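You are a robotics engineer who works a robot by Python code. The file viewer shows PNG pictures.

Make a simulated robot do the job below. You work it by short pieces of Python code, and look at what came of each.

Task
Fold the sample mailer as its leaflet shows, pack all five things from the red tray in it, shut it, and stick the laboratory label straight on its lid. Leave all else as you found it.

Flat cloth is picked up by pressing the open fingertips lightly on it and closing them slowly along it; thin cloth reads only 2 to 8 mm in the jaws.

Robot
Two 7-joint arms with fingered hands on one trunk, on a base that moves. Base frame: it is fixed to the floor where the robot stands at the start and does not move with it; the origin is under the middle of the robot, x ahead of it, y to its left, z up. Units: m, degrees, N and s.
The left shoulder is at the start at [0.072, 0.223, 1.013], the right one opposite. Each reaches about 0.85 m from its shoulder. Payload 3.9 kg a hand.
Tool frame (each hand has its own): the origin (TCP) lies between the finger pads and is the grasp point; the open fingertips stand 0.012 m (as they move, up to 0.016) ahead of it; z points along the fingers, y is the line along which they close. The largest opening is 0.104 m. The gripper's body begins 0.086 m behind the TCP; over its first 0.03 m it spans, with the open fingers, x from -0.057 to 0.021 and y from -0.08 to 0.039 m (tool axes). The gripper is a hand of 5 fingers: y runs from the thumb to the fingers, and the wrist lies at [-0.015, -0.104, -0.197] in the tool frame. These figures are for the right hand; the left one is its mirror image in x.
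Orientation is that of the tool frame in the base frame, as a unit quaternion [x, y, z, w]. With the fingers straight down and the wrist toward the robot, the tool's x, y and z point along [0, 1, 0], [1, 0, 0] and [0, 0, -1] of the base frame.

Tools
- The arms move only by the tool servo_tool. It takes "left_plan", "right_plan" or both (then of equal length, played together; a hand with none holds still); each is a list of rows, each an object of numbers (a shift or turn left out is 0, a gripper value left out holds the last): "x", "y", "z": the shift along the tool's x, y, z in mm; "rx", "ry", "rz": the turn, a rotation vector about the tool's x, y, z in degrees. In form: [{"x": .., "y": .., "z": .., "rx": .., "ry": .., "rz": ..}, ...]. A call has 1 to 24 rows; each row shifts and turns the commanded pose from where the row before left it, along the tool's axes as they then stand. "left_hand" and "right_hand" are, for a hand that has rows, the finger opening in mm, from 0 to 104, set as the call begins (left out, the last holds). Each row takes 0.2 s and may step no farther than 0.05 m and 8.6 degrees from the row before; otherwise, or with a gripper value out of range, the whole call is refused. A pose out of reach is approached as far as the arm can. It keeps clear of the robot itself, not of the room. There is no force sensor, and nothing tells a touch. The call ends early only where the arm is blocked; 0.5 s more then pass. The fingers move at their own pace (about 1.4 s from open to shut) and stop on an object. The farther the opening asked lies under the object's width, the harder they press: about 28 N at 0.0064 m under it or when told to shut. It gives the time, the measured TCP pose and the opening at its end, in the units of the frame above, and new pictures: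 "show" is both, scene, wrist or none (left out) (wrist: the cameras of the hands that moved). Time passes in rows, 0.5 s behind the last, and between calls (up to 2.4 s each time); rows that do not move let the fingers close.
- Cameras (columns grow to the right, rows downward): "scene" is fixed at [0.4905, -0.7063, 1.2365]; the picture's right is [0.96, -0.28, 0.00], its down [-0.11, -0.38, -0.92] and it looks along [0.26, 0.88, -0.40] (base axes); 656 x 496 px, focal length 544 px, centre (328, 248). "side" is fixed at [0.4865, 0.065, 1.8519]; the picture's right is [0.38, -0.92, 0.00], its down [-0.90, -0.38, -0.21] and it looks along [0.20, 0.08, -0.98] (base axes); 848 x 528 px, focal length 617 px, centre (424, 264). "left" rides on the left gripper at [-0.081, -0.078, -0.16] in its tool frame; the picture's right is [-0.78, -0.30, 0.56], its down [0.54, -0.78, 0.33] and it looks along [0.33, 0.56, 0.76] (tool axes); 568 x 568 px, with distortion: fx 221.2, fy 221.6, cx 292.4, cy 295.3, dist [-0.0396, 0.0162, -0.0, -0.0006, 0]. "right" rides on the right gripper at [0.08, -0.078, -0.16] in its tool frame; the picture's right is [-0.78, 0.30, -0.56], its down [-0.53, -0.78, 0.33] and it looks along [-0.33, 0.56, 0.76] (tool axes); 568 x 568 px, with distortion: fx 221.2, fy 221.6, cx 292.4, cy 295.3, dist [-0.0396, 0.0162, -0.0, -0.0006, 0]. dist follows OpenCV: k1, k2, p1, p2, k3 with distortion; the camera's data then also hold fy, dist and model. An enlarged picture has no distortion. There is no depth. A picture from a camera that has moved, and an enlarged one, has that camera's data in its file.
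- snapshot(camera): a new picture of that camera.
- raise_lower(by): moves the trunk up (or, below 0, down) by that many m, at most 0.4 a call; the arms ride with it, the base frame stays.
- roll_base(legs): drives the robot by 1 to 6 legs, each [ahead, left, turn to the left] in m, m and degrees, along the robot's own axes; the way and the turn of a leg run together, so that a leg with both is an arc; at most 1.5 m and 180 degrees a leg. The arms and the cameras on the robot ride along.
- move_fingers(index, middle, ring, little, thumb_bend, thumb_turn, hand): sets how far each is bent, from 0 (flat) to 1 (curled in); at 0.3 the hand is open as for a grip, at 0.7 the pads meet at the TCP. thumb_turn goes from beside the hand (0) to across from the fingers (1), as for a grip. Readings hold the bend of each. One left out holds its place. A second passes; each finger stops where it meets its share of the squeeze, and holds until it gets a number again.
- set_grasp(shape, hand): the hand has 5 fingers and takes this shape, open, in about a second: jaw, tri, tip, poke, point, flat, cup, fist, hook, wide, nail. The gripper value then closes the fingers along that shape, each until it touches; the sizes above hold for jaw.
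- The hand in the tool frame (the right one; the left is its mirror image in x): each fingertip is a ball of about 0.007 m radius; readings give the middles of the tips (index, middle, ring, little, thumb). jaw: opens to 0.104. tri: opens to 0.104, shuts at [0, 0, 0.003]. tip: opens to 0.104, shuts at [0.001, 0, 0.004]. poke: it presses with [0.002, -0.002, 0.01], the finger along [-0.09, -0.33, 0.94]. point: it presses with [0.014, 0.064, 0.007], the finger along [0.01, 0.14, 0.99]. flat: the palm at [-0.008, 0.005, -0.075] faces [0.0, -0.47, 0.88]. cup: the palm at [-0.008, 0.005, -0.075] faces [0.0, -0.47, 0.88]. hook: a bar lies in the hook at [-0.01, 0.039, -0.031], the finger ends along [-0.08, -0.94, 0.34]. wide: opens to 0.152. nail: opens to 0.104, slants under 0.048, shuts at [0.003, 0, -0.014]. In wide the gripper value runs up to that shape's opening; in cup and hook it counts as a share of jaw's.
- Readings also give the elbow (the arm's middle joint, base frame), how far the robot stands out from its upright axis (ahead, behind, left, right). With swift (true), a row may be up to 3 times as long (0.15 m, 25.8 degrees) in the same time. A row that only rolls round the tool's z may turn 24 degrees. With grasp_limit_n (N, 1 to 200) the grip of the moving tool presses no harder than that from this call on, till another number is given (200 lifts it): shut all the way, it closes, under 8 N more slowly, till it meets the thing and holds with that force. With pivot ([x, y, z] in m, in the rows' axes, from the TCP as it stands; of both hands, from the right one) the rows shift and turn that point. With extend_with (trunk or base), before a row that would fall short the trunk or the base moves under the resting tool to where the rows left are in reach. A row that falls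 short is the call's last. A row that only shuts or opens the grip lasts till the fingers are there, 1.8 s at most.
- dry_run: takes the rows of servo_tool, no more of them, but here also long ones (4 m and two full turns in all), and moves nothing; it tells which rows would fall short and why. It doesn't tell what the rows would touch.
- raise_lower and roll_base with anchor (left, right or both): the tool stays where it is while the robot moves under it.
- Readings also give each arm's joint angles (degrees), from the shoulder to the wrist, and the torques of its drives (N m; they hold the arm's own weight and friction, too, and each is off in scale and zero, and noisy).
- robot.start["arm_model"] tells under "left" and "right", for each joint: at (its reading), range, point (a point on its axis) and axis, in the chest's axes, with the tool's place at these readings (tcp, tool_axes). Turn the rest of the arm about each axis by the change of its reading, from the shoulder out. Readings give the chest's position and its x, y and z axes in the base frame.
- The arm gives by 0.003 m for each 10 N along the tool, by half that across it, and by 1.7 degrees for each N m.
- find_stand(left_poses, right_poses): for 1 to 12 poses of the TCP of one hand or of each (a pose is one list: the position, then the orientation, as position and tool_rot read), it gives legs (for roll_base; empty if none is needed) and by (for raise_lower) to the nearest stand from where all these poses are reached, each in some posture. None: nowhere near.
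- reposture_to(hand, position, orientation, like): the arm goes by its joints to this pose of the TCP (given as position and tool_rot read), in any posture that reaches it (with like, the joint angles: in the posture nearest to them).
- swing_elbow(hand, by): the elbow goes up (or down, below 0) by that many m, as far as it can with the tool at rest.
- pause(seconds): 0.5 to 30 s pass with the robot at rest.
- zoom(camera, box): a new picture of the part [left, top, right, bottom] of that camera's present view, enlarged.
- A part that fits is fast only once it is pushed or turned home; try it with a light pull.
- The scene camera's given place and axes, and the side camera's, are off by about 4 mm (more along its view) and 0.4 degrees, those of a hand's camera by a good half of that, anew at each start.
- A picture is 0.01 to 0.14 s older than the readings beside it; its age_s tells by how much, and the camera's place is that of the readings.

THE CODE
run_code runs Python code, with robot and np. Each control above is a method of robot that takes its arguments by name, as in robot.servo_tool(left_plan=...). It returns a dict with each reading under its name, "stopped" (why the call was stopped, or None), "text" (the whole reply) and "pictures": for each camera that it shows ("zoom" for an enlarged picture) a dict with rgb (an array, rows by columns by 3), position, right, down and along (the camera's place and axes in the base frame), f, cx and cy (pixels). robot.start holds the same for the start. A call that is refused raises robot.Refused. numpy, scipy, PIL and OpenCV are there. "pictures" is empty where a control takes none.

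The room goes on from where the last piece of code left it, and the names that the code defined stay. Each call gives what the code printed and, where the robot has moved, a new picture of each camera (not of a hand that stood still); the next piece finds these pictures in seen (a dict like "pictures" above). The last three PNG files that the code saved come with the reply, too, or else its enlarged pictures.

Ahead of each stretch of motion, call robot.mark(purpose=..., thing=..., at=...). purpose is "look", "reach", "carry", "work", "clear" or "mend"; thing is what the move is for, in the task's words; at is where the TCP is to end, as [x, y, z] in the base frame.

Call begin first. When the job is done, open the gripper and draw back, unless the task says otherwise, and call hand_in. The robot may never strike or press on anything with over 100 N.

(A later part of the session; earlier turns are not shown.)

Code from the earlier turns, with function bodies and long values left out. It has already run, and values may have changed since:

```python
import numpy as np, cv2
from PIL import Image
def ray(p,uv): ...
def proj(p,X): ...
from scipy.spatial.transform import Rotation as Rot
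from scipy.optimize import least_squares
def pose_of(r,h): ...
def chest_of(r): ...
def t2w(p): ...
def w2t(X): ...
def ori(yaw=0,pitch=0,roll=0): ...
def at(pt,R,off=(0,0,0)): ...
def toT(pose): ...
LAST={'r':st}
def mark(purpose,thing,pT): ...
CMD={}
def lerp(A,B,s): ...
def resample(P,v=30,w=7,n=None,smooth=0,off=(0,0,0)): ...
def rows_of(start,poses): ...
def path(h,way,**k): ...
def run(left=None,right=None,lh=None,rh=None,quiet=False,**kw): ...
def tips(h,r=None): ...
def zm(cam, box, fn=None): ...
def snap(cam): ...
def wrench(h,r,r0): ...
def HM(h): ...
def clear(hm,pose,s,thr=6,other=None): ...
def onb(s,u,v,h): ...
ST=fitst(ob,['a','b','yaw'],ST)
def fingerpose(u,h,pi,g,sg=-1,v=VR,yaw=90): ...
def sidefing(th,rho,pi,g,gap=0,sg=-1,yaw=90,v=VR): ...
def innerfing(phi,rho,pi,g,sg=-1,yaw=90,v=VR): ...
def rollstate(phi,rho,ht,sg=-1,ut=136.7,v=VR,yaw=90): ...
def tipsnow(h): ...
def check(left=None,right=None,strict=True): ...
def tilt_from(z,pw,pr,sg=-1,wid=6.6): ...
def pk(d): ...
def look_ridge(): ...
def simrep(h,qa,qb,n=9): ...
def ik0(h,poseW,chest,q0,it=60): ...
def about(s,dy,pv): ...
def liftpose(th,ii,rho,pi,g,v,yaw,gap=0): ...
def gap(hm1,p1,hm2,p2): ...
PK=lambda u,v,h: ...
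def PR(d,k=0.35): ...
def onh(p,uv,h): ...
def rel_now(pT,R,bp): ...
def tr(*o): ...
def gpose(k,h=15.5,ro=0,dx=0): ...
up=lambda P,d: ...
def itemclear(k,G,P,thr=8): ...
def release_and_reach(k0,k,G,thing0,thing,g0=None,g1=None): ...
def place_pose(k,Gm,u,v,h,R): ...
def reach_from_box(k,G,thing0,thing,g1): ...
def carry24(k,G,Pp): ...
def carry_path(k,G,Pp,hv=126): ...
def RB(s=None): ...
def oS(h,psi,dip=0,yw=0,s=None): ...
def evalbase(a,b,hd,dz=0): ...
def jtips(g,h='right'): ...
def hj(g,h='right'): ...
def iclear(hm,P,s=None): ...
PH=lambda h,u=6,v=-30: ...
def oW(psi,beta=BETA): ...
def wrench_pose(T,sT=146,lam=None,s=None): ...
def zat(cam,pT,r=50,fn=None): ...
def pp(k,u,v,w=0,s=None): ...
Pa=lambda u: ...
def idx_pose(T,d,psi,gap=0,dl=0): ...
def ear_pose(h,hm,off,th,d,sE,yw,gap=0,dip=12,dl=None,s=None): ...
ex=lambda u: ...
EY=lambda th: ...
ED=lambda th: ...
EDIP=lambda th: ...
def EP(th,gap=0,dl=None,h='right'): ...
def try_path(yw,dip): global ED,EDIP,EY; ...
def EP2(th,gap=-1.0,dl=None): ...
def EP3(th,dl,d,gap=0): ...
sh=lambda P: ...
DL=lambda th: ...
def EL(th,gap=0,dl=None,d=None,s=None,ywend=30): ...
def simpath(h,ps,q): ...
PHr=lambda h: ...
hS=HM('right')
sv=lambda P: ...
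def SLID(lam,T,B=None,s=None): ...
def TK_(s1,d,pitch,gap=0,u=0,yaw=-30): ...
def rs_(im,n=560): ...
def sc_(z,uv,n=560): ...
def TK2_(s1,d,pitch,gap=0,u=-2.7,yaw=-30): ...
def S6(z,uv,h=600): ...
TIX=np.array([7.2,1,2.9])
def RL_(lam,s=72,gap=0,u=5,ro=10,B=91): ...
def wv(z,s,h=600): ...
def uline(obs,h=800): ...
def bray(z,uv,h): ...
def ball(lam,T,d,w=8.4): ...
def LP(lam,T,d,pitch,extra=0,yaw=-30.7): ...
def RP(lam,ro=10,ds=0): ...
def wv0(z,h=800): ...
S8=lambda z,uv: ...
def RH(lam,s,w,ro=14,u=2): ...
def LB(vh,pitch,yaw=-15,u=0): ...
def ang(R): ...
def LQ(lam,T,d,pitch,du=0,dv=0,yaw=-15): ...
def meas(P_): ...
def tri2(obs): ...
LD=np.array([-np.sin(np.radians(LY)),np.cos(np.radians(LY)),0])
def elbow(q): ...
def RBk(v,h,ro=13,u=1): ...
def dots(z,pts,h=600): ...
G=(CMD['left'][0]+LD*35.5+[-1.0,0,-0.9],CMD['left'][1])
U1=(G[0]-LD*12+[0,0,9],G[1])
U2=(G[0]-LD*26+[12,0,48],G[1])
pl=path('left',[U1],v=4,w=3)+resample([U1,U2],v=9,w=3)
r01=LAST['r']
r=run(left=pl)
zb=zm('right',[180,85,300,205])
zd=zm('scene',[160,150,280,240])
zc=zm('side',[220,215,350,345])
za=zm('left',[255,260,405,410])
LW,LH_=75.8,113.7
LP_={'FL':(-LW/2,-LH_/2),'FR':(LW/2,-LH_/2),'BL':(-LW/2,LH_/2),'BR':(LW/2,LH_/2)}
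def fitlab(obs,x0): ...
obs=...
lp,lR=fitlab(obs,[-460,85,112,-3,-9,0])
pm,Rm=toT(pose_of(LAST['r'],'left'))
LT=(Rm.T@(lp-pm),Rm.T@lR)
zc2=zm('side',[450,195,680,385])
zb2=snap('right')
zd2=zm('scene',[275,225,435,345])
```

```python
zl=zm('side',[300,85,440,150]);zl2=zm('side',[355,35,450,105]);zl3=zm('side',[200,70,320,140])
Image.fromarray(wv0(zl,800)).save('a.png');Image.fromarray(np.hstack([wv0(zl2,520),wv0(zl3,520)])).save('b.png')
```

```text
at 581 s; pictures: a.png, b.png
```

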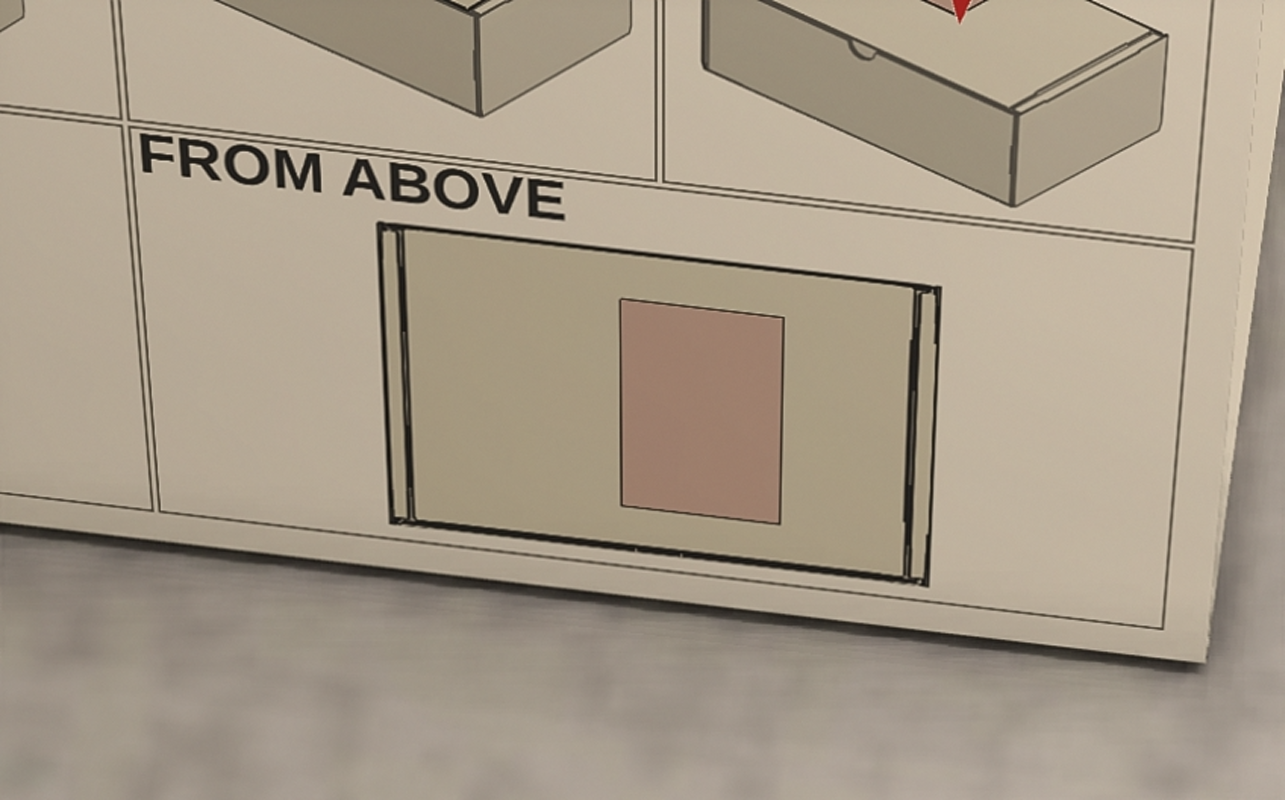

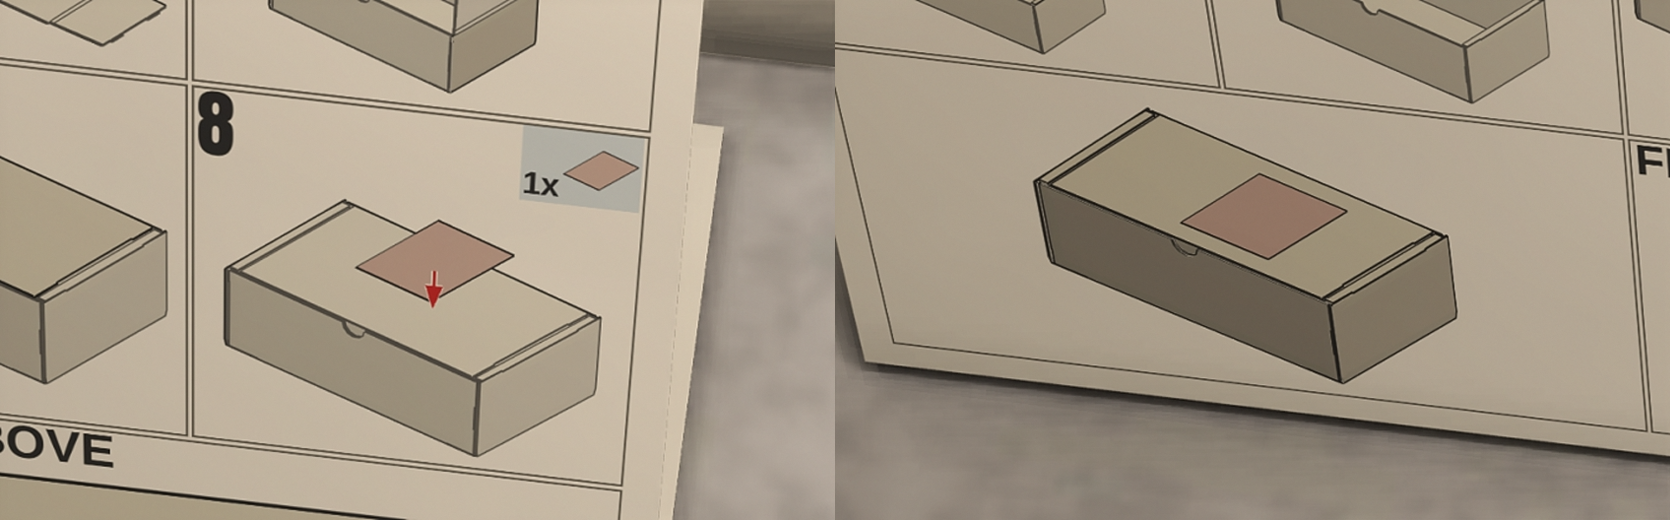

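```python
lidobs=[(zc2,(354,87),800,(-1,1)),(zc2,(952,234),800,(1,1)),(zc2,(260,484),800,(-1,-1)),(zc2,(878,638),800,(1,-1)),(zb2,(341,363),800,(-1,-1)),(zb2,(262,742),800,(1,-1)),(zb2,(535,722),800,(1,1)),(zd2,(123,253),800,(-1,-1))]
def fitlid(obs,x0):
    def rs(x):
        R=Rot.from_euler('ZX',x[3:5],degrees=True).as_matrix();o=[]
        for z,uv,h,k in obs:
            X=t2w(x[:3]+R@np.array([k[0]*x[5]/2,k[1]*x[6]/2,0]));kk=z['rgb'].shape[0]/h;D=np.linalg.norm(X-z['position'])
            o+=list((proj(z,X)[0]-np.array(uv)*kk)*D/z['f']*1000)
        return np.array(o)
    so=least_squares(rs,x0,loss='soft_l1',f_scale=1.);print('lid',np.round(so.x,1),'res',np.round(np.linalg.norm(rs(so.x).reshape(-1,2),axis=1),1));return so.x
LID=fitlid(lidobs,[-36,165,79,-7,1,236,160])
print(ST['a'],ST['b'],ST['yaw'])
print(np.round(tips('left')[[0,1,4]]),np.round(np.array(LAST['r']['left_fingertips'])*1000,1))
hL=HM('left');S_,N_=hL
for n in('thB','thP','thT','palm','ringT','ringM','litM','litT'):
    x=((S_[N_==n,:3]-LT[0])@LT[1]);print(n,np.round(np.c_[x,S_[N_==n,3]][::2],0).tolist())
```

```text
lid [-35.8 169.7  77.9  -7.1   1.2 236.6 159.6] res [0.4 0.8 0.4 0.6 0.6 0.5 0.6 0.4]
-36.33639351331983 165.43612916726272 -6.985981462679248
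[[-451.   39.  125.]
 [-470.   42.  127.]
 [-461.   39.  115.]] [[ -8.9   4.2   3.8]
 [  9.4   6.    2.7]
 [ 24.7  -4.6 -65.8]
 [ 37.5  -5.9 -71.1]
 [  0.5  -6.2   3.5]]
thB [[-2.0, -140.0, -28.0, 16.0], [-2.0, -128.0, -26.0, 15.0], [-2.0, -116.0, -23.0, 13.0], [-1.0, -104.0, -21.0, 12.0]]
thP [[-1.0, -104.0, -21.0, 10.0], [-1.0, -92.0, -19.0, 10.0], [-1.0, -81.0, -17.0, 9.0], [-0.0, -69.0, -14.0, 8.0]]
thT [[-0.0, -69.0, -14.0, 8.0], [0.0, -57.0, -11.0, 8.0], [0.0, -45.0, -7.0, 7.0]]
palm [[-2.0, -127.0, 18.0, 12.0], [-4.0, -134.0, 7.0, 13.0], [-6.0, -140.0, -4.0, 15.0], [-8.0, -147.0, -15.0, 16.0], [-10.0, -153.0, -27.0, 18.0], [-11.0, -160.0, -38.0, 19.0], [-23.0, -126.0, 21.0, 12.0], [-23.0, -131.0, 10.0, 13.0], [-23.0, -137.0, -1.0, 15.0], [-23.0, -143.0, -12.0, 16.0], [-24.0, -149.0, -22.0, 17.0], [-24.0, -155.0, -33.0, 19.0], [-24.0, -161.0, -44.0, 20.0], [-41.0, -126.0, 11.0, 13.0], [-40.0, -133.0, -0.0, 14.0], [-39.0, -140.0, -11.0, 16.0], [-38.0, -146.0, -23.0, 17.0], [-37.0, -153.0, -34.0, 19.0], [-35.0, -160.0, -45.0, 20.0], [-57.0, -126.0, 3.0, 13.0], [-54.0, -134.0, -8.0, 14.0], [-52.0, -141.0, -19.0, 16.0], [-49.0, -148.0, -30.0, 18.0], [-47.0, -155.0, -40.0, 19.0]]
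ringT [[-29.0, -94.0, -14.0, 8.0], [-32.0, -105.0, -9.0, 7.0]]
ringM [[-30.0, -78.0, 5.0, 8.0], [-29.0, -86.0, -4.0, 8.0], [-29.0, -94.0, -14.0, 8.0]]
litM [[-44.0, -86.0, -0.0, 8.0], [-42.0, -96.0, -9.0, 8.0]]
litT [[-41.0, -100.0, -14.0, 8.0], [-47.0, -114.0, -8.0, 7.0]]
at 581 s; pictures: none, as the robot has not moved
```

```python
LRm=Rot.from_euler('ZX',LID[3:5],degrees=True).as_matrix()
def onlid(u,v,w=0): return LID[:3]+LRm@np.array([u,v,w],float)
def tolid(p): return (np.array(p)-LID[:3])@LRm
UC,VC=19.8,-3.3
def LabP(tilt,gap,du=0,dv=0):
    Rl=LRm@Rot.from_euler('X',-tilt,degrees=True).as_matrix();c=onlid(UC+du,VC+LH_/2+dv,gap)-Rl@[0,LH_/2,0]
    R=Rl@LT[1].T;return c-R@LT[0],R
ST.update(a=-36.2,b=166.8,yaw=-7.1);ST.update(SLID(91.2,89,88.3))
Hv=LabP(16,13);print(np.round(Hv[0]),ang(Hv[1]),clear(hL,LabP(16,0),ST,15))
cur=CMD['left'];way=[(np.array([-380,48,138.]),lerp(cur,Hv,0.2)[1]),(np.array([-130,100,146.]),lerp(cur,Hv,0.85)[1]),(Hv[0]+[-18,-2,12],Hv[1]),Hv]
pl=path('left',way,v=26,w=4);ch=chest_of(LAST['r']);o,m=simpath('left',pl,LAST['r']['left_joint angles']);print(len(pl),np.round(o[::4]),np.round(o[-1]),m,elbow(o[-1]))
for P_ in pl[::2]:
    c=P_[0]+P_[1]@LT[0];Rl=P_[1]@LT[1];print(np.round(tolid(c+Rl@[0,LH_/2,0])),clear(hL,P_,ST,20))
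print(robot.dry_run(left_plan=rows_of(CMD['left'],pl))['text'][:300])
def RLd(u,v,w,ro=-8,yw=80,pt=18): return at(onlid(u,v,w+7)+[1.3,2,1.8],ori(LID[3]+yw,pt,ro),TIX)
Rw=RLd(78,76,42);pr=path('right',[Rw],v=16,w=3);check(right=pr)
print(clear(hS,RLd(UC,VC+LH_/2-11,0),ST,5,(hL,LabP(16,0))))
```

```text
[-22. 119. 118.] [-13.5  73.8  -6.6] ['F:thP 9', 'L:thP 11', 'T:thP 11']
18 [[ -4.  24.  20.  90. -25.  45.  60.]
 [ -8.  18.  12. 105. -30.  31.  60.]
 [ -7.  12.   0. 112. -36.  20.  57.]
 [ -4.   4. -12. 113. -42.  10.  52.]
 [ -4. -11. -18. 105. -48.  11.  44.]] [ -5. -16. -17. 102. -49.  15.  40.] 7.030085603897383 (array([-104., -393.,   48.]), array([-83., -91.,  71.]))
[-391.  -72.   39.] []
[-342.  -60.   47.] []
[-293.  -45.   47.] []
[-244.  -29.   46.] []
[-195.  -13.   46.] []
[-146.    3.   45.] []
[-97.  19.  44.] []
[-49.  34.  36.] []
[-1. 49. 26.] []
every row is in reach
left fingertips at the last pose, as now bent (base frame): [[0.701, -0.098, 0.926], [0.7, -0.08, 0.926], [0.632, -0.065, 0.933], [0.625, -0.053, 0.932], [0.697, -0.09, 0.917]]
['L:idxT 0']
at 583 s; pictures: scene, side
```

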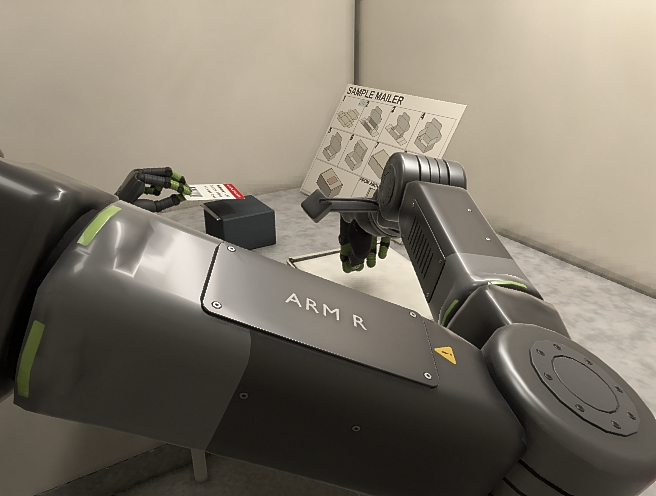

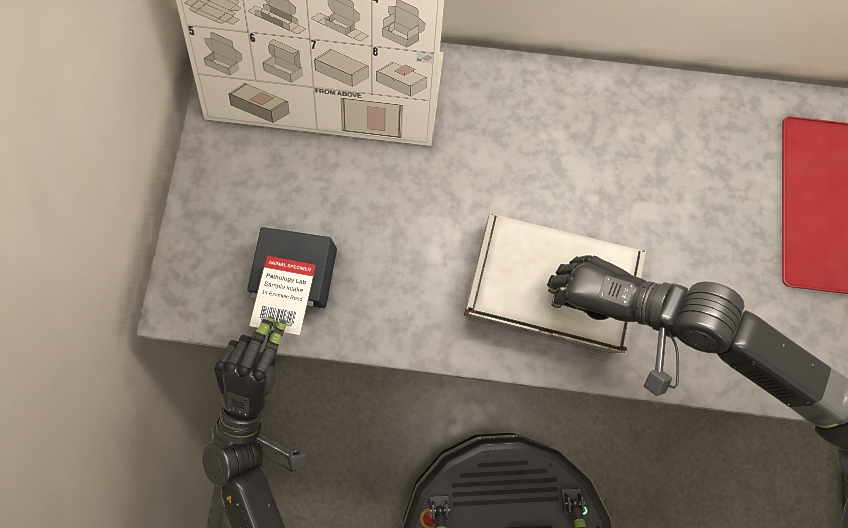

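```python
Hv=LabP(15,13);Dn=LabP(15,0)
way=[(np.array([-380,48,138.]),lerp(cur,Hv,0.2)[1]),(np.array([-130,100,144.]),lerp(cur,Hv,0.85)[1]),(Hv[0]+[-18,-2,12],Hv[1])]
pl=path('left',way,v=27,w=4)+resample([way[-1],Hv],v=9,w=3)
print(check(left=pl[::2]+[Hv,Dn,(Dn[0]+LRm@[0,-25,2],Dn[1]),(Dn[0]+LRm@[-15,-60,8],Dn[1])],strict=False));check(left=pl,right=pr)
mark('carry','laboratory label: to its place on the lid',Dn[0])
r=run(left=pl,right=pr);print(np.round(np.array(r['left_fingertips'])*1000,1)[[0,1,4]])
```

```text
True
t 593.0 stopped: None
left [-22.5 116.1 116.3] [-13.6  74.9  -6.6]  meas-cmd [ 0.  -2.4  0.1] rot [-0.  -0.2 -0. ] fk-meas [ 1.2 -1.9  1.5] open 0.0001 
   q [10.4, 11.9, -46.0, 101.7, 73.3, 29.1, -59.2] tq [8.4, -2.91, 2.39, 6.64, -0.46, 0.37, 0.03] elbow [-265. -337.   42.]
right [ 54.5 240.2 132.4] [72.8 18.1 -7.7]  meas-cmd [-1.4 -2.2 -1.3] rot [-0.2  0.2 -0. ] fk-meas [ 1.6 -3.1  0.7] open 0.0 
   q [63.2, 41.1, -56.0, 83.3, 92.3, -50.1, -40.9] tq [17.72, 3.28, 4.68, 2.59, 0.46, 0.99, -0.02] elbow [398. -44. 243.]
[[-8.9  4.2  3.8]
 [ 9.4  6.   2.7]
 [ 0.5 -6.2  3.5]]
at 593 s; pictures: scene, right, left, side
```

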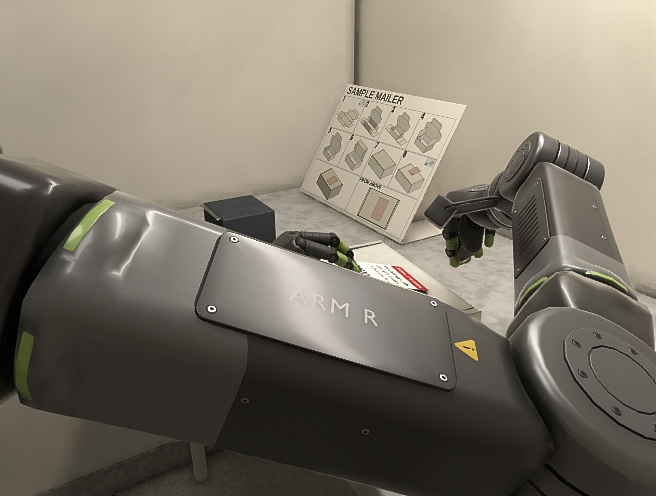

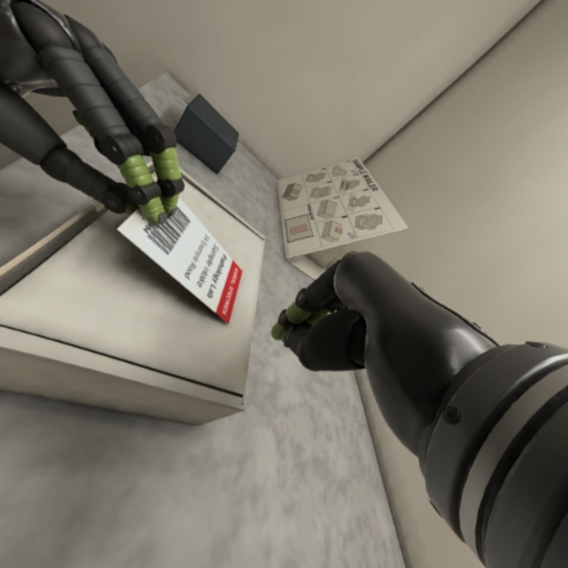

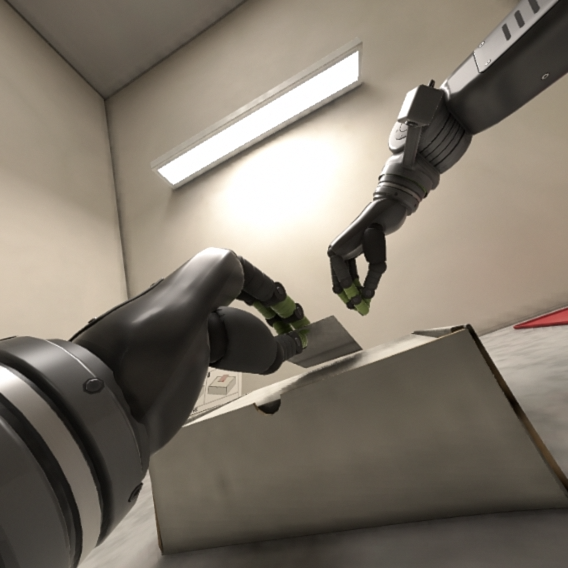

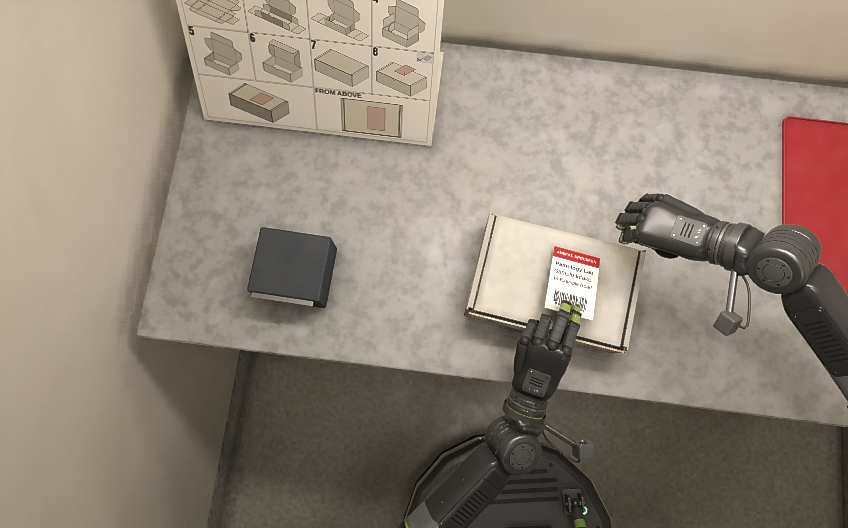

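```python
zc=zm('side',[450,195,680,385]);zb=zm('right',[95,160,295,360]);za=zm('left',[275,290,385,400]);zd=zm('scene',[340,235,460,325]);zb3=zm('right',[150,290,280,420])
Image.fromarray(wv0(zc,1000)).save('a.png');Image.fromarray(np.hstack([wv0(zb),wv0(za)])).save('b.png');Image.fromarray(np.hstack([wv0(zd,600),wv0(zb3,600)])).save('c.png')
```

```text
at 596 s; pictures: a.png, b.png, c.png
```

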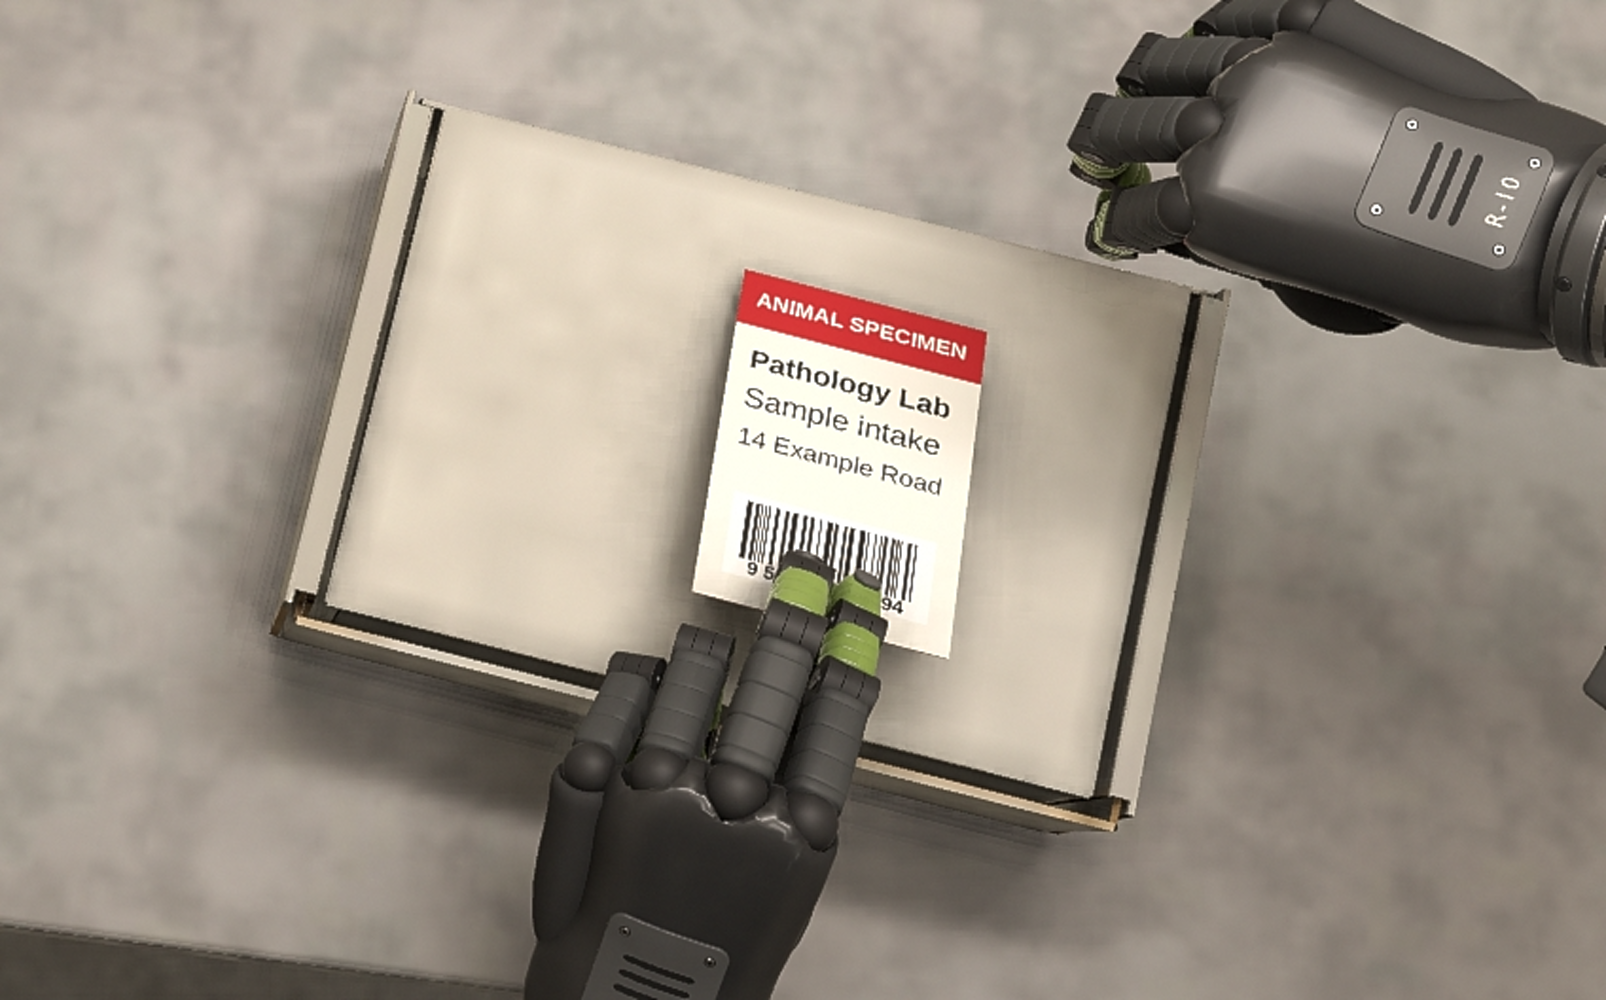

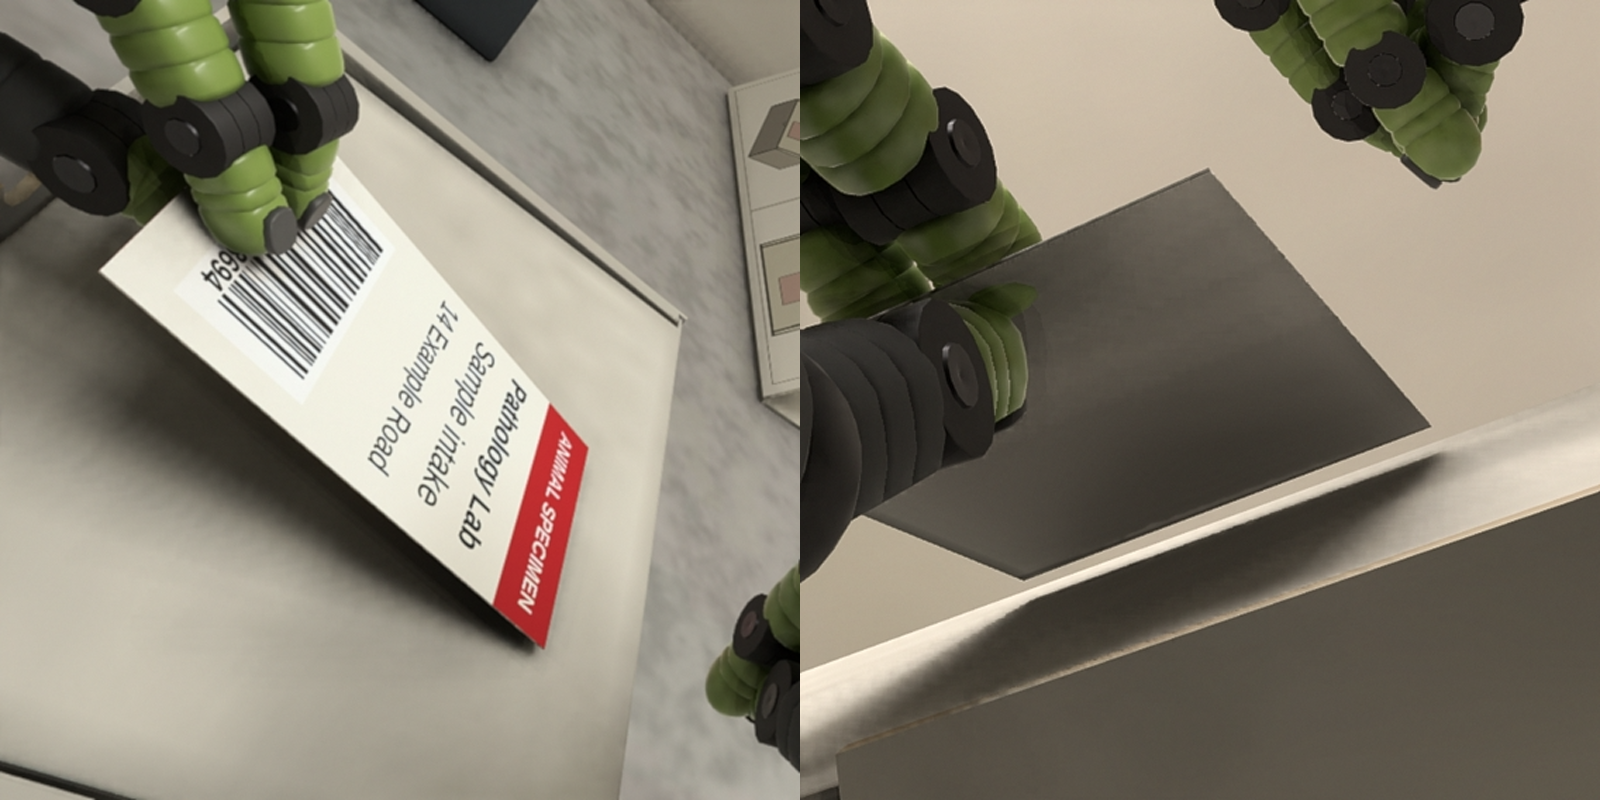

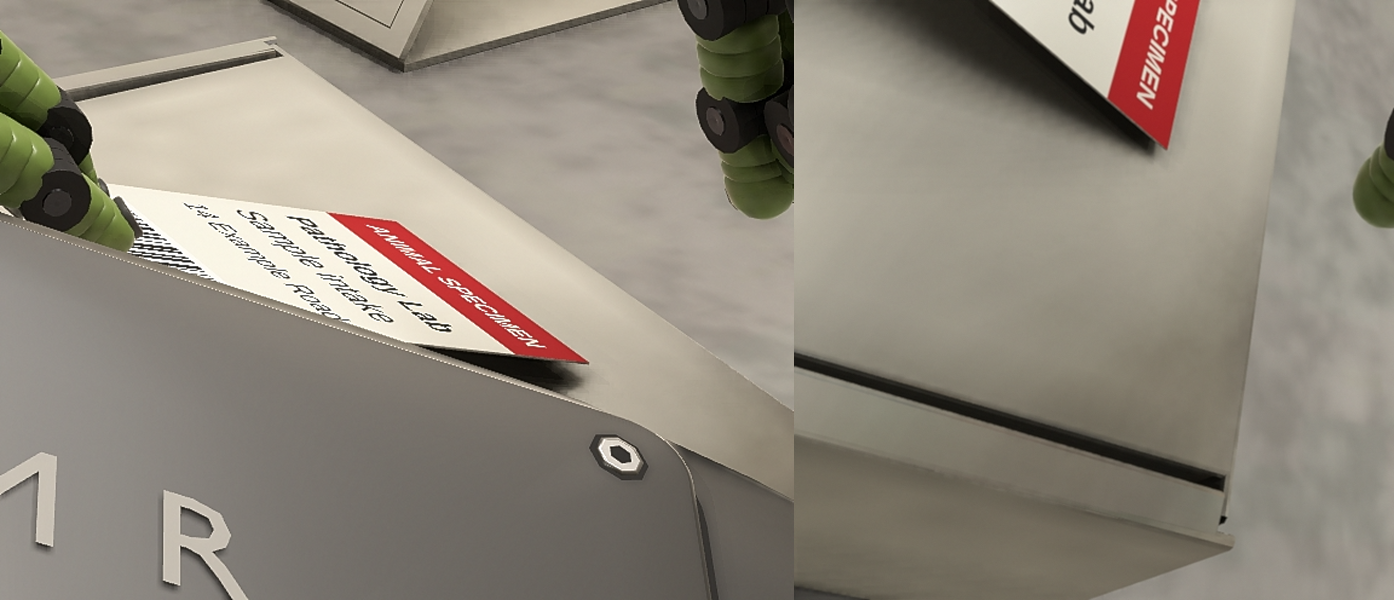

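```python
lidobs2=[(zc,(443,109),1000,(-1,1)),(zc,(1190,293),1000,(1,1)),(zc,(326,605),1000,(-1,-1)),(zc,(1094,797),1000,(1,-1)),(zb,(678,324),800,(-1,1)),(zd,(279,57),600,(-1,1)),(zb3,(432,476),600,(1,1))]
LID=fitlid(lidobs2+lidobs[4:],LID);LRm=Rot.from_euler('ZX',LID[3:5],degrees=True).as_matrix()
obs=[(zc,(746,269),1000,'BL'),(zc,(987,331),1000,'BR'),(zc,(948,658),1000,'FR'),(zc,(692,591),1000,'FL'),(zb,(99,270),800,'FR'),(zb,(544,649),800,'BR'),(zb,(588,447),800,'BL'),
(za,(409,170),800,'FR'),(za,(631,426),800,'BR'),(za,(225,580),800,'BL'),(zd,(397,222),600,'BL'),(zd,(589,363),600,'BR'),(zb3,(374,150),600,'BR')]
lp,lR=fitlab(obs,[-16,165,103,-7,-17,0])
for k in LP_: print(k,np.round(tolid(lp+lR@np.array(LP_[k]+(0,))),1))
print('rel angles',np.round(Rot.from_matrix(LRm.T@lR).as_euler('ZXY',degrees=True),1),'target far edge',UC-LW/2,UC+LW/2,VC+LH_/2)
pm,Rm=toT(pose_of(LAST['r'],'left'));LT2=(Rm.T@(lp-pm),Rm.T@lR);print(np.round(LT2[0],1),np.round(Rot.from_matrix(LT[1].T@LT2[1]).as_rotvec(degrees=True),1))
print('tips in label frame',np.round((tips('left')[[0,1,4]]-lp)@lR,1))
```

```text
lid [-36.  169.   78.4  -7.1   1.7 236.4 158.3] res [1.2 1.  0.5 0.4 0.6 0.2 0.6 0.4 0.1 0.9 0.6]
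label [-1.650e+01  1.634e+02  1.017e+02 -7.600e+00 -1.820e+01 -1.000e-01] res [1.1 0.7 0.4 0.7 1.6 0.5 1.2 0.4 0.1 1.1 0.5 1.1 0.3]
FL [-18.2 -55.6  42.6]
FR [ 57.5 -56.2  42.8]
BL [-17.4  51.4   4. ]
BR [58.4 50.8  4.1]
rel angles [ -0.5 -19.9  -0.1] target far edge -18.099999999999998 57.7 53.550000000000004
[ 7.  -1.  49.4] [-4.3  0.2 -0.4]
tips in label frame [[  9.3 -47.5   4. ]
 [ -9.1 -46.2   4.4]
 [  0.8 -46.1  -7. ]]
at 596 s; pictures: none, as the robot has not moved
```

```python
c0=CMD['left'];fe=lp+lR@[0,LH_/2,0];Rz=Rot.from_euler('Z',0.45,degrees=True).as_matrix()
Dn=(fe+Rz@(c0[0]-fe)+LRm@[-0.6,1.2,0]+[0,0,-9.5],Rz@c0[1])
Md=(fe+Rz@(c0[0]-fe)+LRm@[-0.6,1.2,0]+[0,0,-2.5],Rz@c0[1])
pl=[Md]+resample([Md,Dn],v=2.5,w=3);print(clear(hL,(Dn[0]+[0,-2.4,0],Dn[1]),ST,15));check(left=pl)
r=run(left=pl)
zc=zm('side',[450,195,680,385]);zb=zm('right',[95,160,295,360]);za=zm('left',[275,290,385,400]);zd=zm('scene',[340,235,460,325])
Image.fromarray(wv0(zc,1000)).save('a.png');Image.fromarray(np.hstack([wv0(zb),wv0(za)])).save('b.png');Image.fromarray(wv0(zd,600)).save('c.png')
```

```text
['F:thP 10', 'L:thP 13', 'T:thP 13']
t 599.6 stopped: None
left [-22.3 118.3 106.7] [-12.9  74.9  -6.7]  meas-cmd [-0.1 -1.4 -0.1] rot [ 0.  -0.2  0.2] fk-meas [ 2.1 -2.4  1.4] open 0.0001 
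   q [10.8, 11.8, -47.0, 99.7, 71.6, 30.9, -57.2] tq [8.82, -1.93, 2.15, 6.43, -0.56, 0.44, 0.1] elbow [-263. -332.   45.]
at 601 s; pictures: scene, left, side, a.png, b.png, c.png
```

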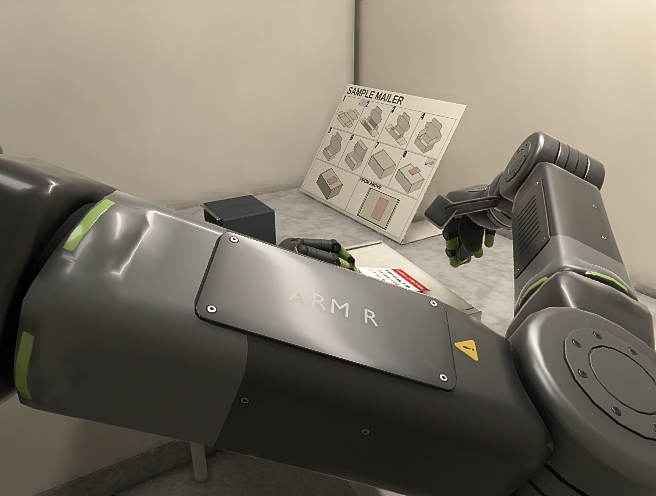

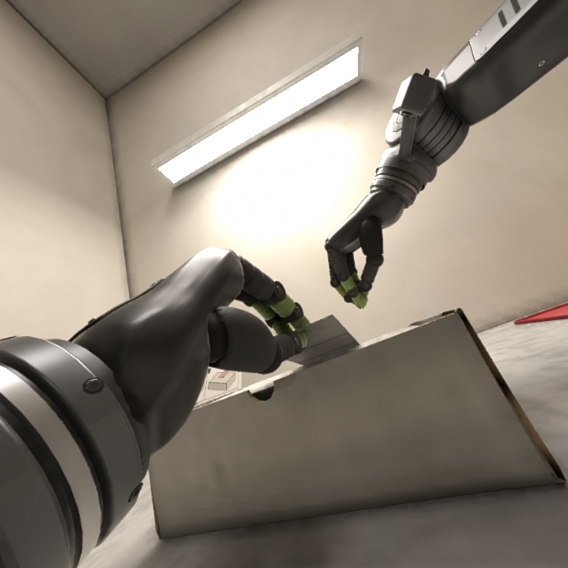

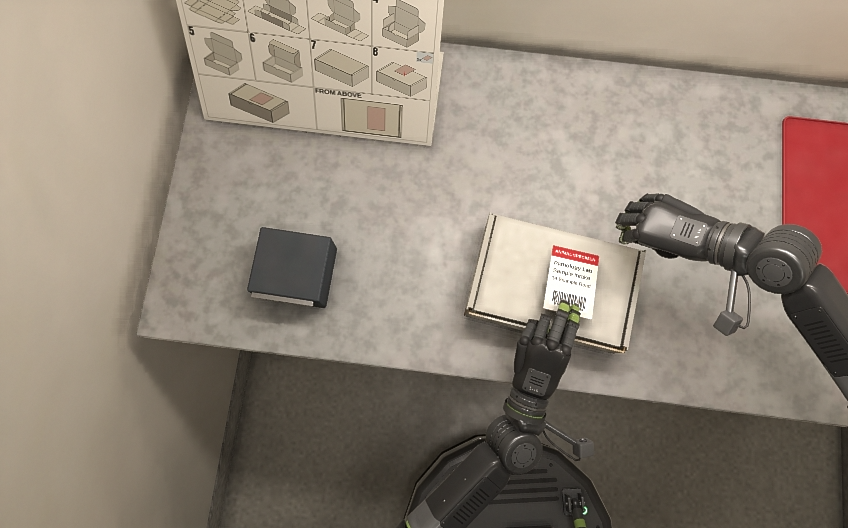

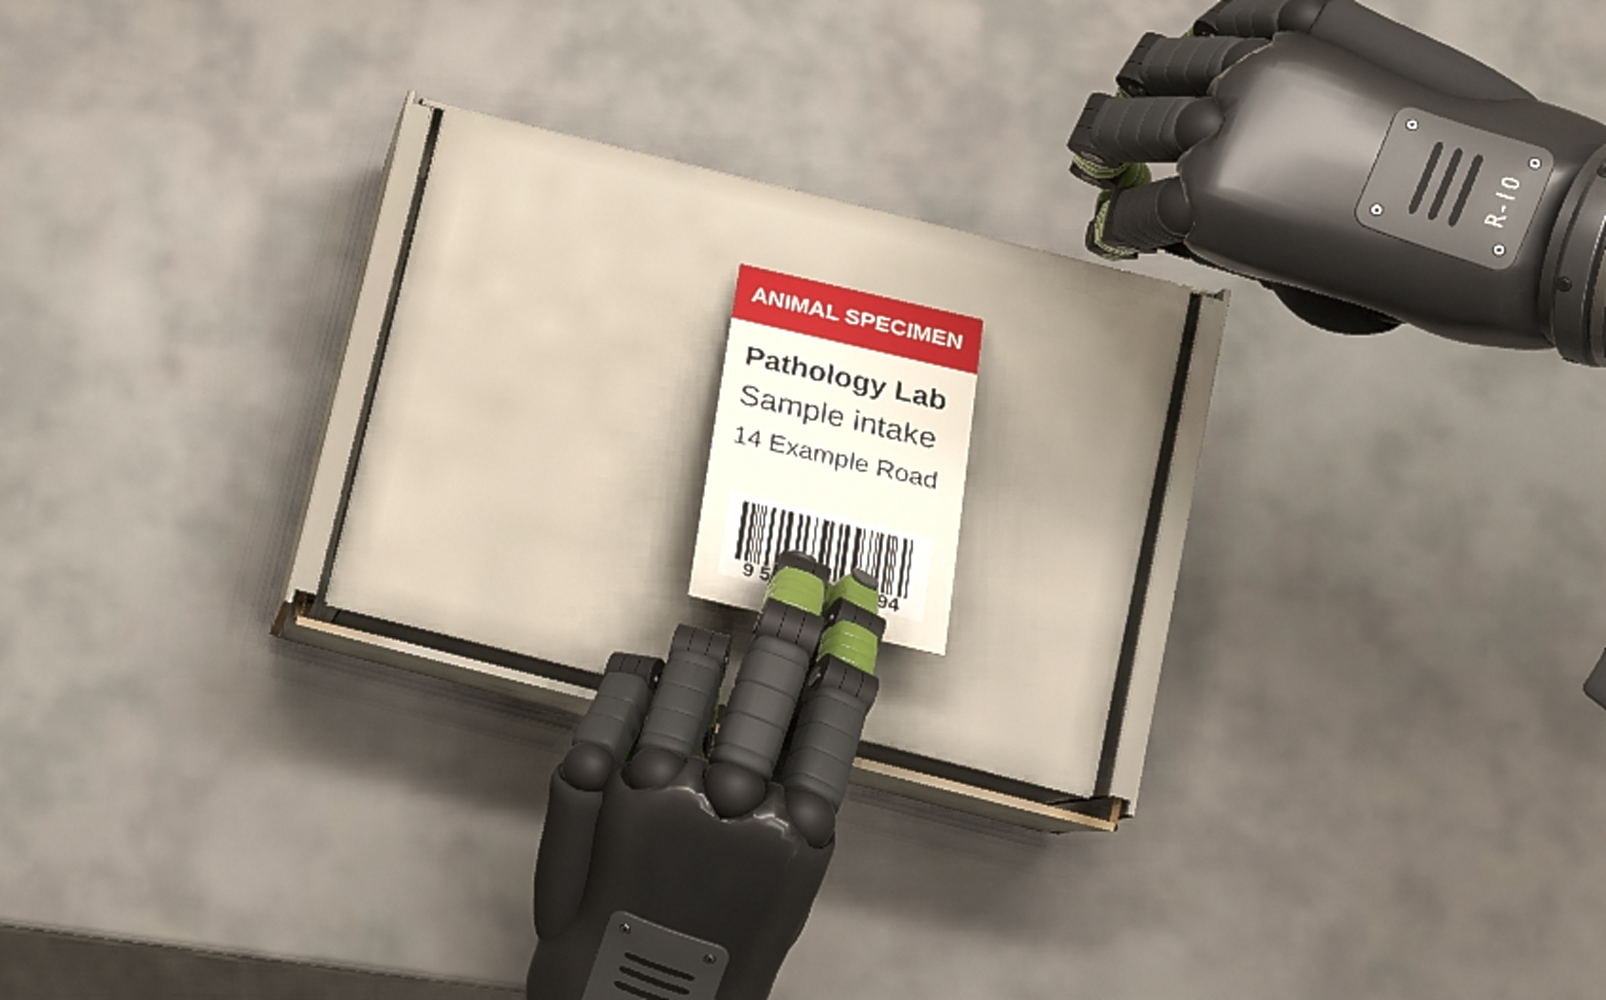

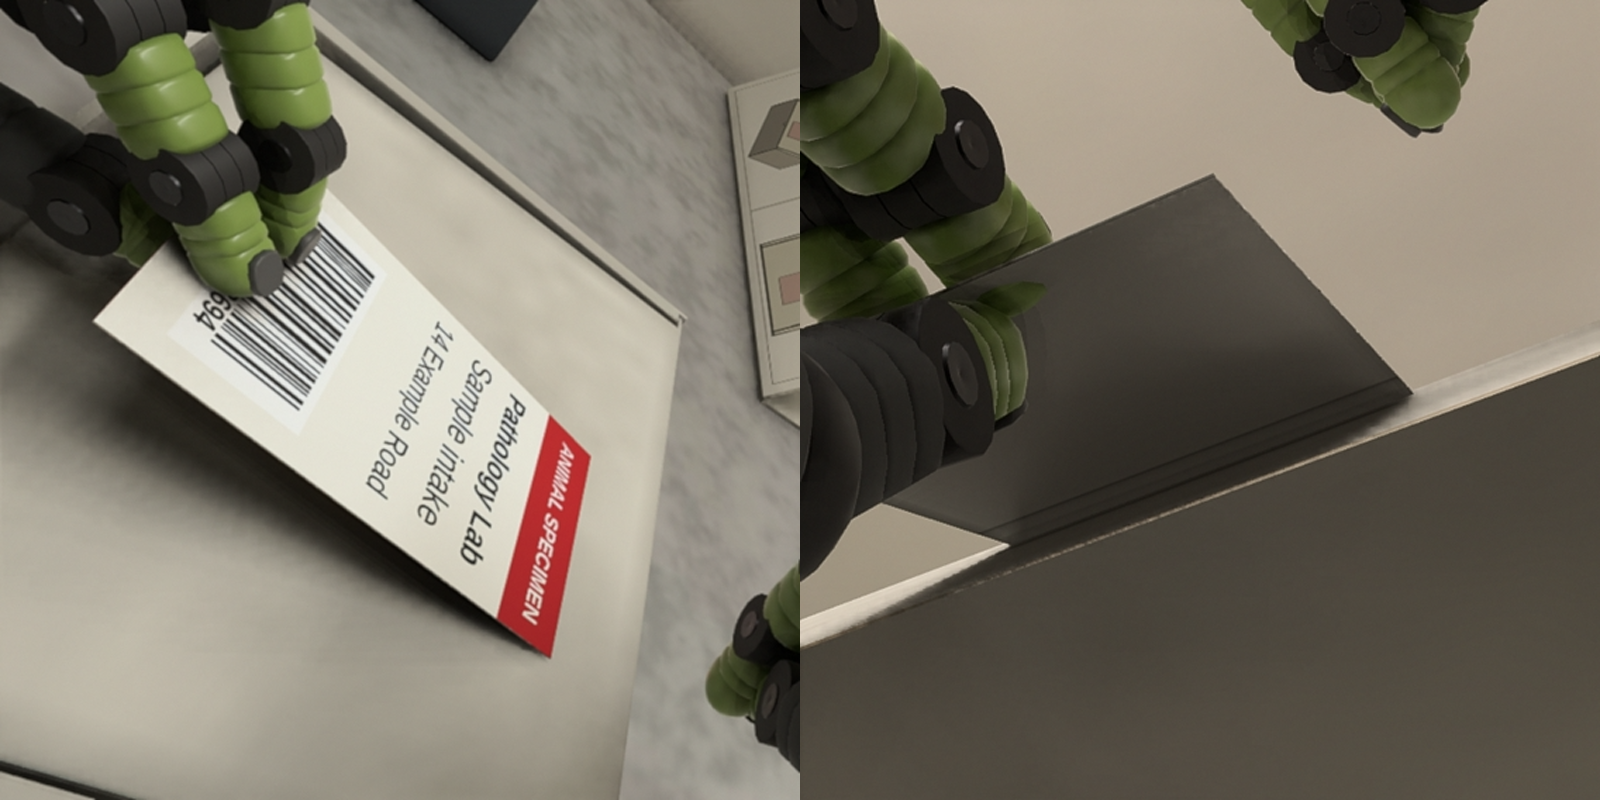

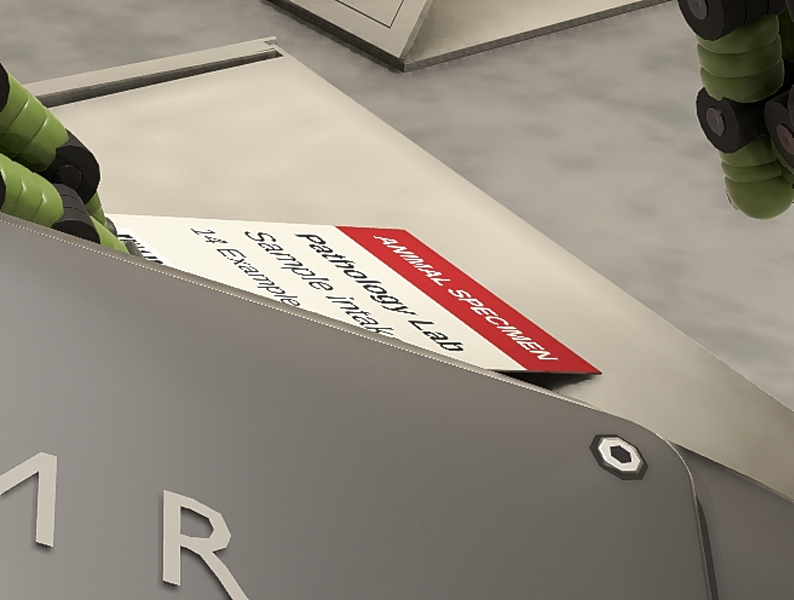

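```python
obs=[(zc,(741,264),1000,'BL'),(zc,(983,320),1000,'BR'),(zc,(944,655),1000,'FR'),(zc,(689,595),1000,'FL'),(zb,(94,321),800,'FR'),(zb,(550,658),800,'BR'),(zb,(591,456),800,'BL'),
(za,(414,175),800,'FR'),(za,(612,393),800,'BR'),(za,(208,546),800,'BL'),(zd,(405,230),600,'BL'),(zd,(602,374),600,'BR')]
lp,lR=fitlab(obs,[-16,165,97,-7,-16,0])
for k in LP_: print(k,np.round(tolid(lp+lR@np.array(LP_[k]+(0,))),1))
print('rel angles',np.round(Rot.from_matrix(LRm.T@lR).as_euler('ZXY',degrees=True),1))
def onplane(z,uv,h,w=0):
    k=z['rgb'].shape[0]/h;o,d=ray(z,(uv[0]*k,uv[1]*k));a=tolid(w2t(o));b_=tolid(w2t(o+d))-a;return a+b_*(w-a[2])/b_[2]
print('side only',[np.round(onplane(zc,p,1000),1).tolist() for p in[(741,264),(983,320),(443,109),(1190,293),(326,605),(1094,797)]])
```

```text
label [-16.3 166.1  94.4  -6.4 -14.6   0.3] res [0.6 0.8 0.6 0.4 1.2 0.5 0.6 0.4 0.7 1.8 1.  1.1]
FL [-17.3 -54.9  32.2]
FR [ 58.5 -54.1  31.8]
BL [-18.7  54.2   0.2]
BR [57.1 55.  -0.2]
rel angles [  0.8 -16.3   0.3]
side only [[-18.3, 54.7, 0.0], [57.4, 55.7, 0.0], [-118.5, 80.4, 0.0], [117.3, 79.6, 0.0], [-117.9, -79.4, 0.0], [117.9, -79.0, 0.0]]
at 601 s; pictures: none, as the robot has not moved
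```

```python
c0=CMD['left'];pv=c0[0]+c0[1]@[0,0,3.5];Rz=Rot.from_euler('Z',-0.6,degrees=True).as_matrix()
Tr=(pv+Rz@(c0[0]-pv)+LRm@[-0.5,-0.9,0],Rz@c0[1])
VP=43.0
way=[RLd(45,56,27),RLd(22,VP,16),RLd(UC,VP,9)]
pr=path('right',way,v=11,w=3)+resample([way[-1],RLd(UC,VP,-1.5)],v=3,w=3)
pl=[Tr]*len(pr);check(left=pl,right=pr);print(clear(hS,pr[-1],ST,3,(hL,Tr)))
mark('work','laboratory label: hold its far end on the lid',pr[-1][0]);r01=LAST['r']
r=run(left=pl,right=pr);print(np.round([tolid(x) for x in tips('right')],1))
zc=zm('side',[450,195,680,385]);zb=zm('right',[60,160,360,460]);za=zm('left',[275,290,385,400])
Image.fromarray(wv0(zc,800)).save('a.png');Image.fromarray(np.hstack([wv0(zb,700),wv0(za,700)])).save('b.png')
```

```text
['L:idxT -0']
t 606.1 stopped: None
left [-23.  118.1 107.6] [-13.4  74.8  -6.6]  meas-cmd [-0.2 -0.7  0.9] rot [-0.1 -0.1  0.3] fk-meas [-0.2 -1.7  1.4] open 0.0001 
   q [11.1, 12.4, -47.1, 99.6, 71.5, 30.7, -56.5] tq [9.11, -2.69, 2.22, 7.53, -0.61, 0.44, 0.08] elbow [-266. -333.   44.]
right [ -8.2 215.4  95.1] [72.8 18.7 -7.7]  meas-cmd [-2.3 -1.6  4.7] rot [-0.1  0.7  0. ] fk-meas [ 0.3 -2.4  2.4] open 0.0 
   q [61.0, 35.7, -61.1, 85.8, 82.8, -43.1, -32.1] tq [12.86, 1.81, 1.5, 1.16, -0.02, -0.21, -0.2] elbow [372. -39. 225.]
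[[19.7 43.3 11.4]
 [20.3 61.1 14.6]
 [23.5 77.8 18.7]
 [27.4 91.  33. ]
 [19.  52.  16.1]]
at 607 s; pictures: scene, right, side, a.png, b.png
```

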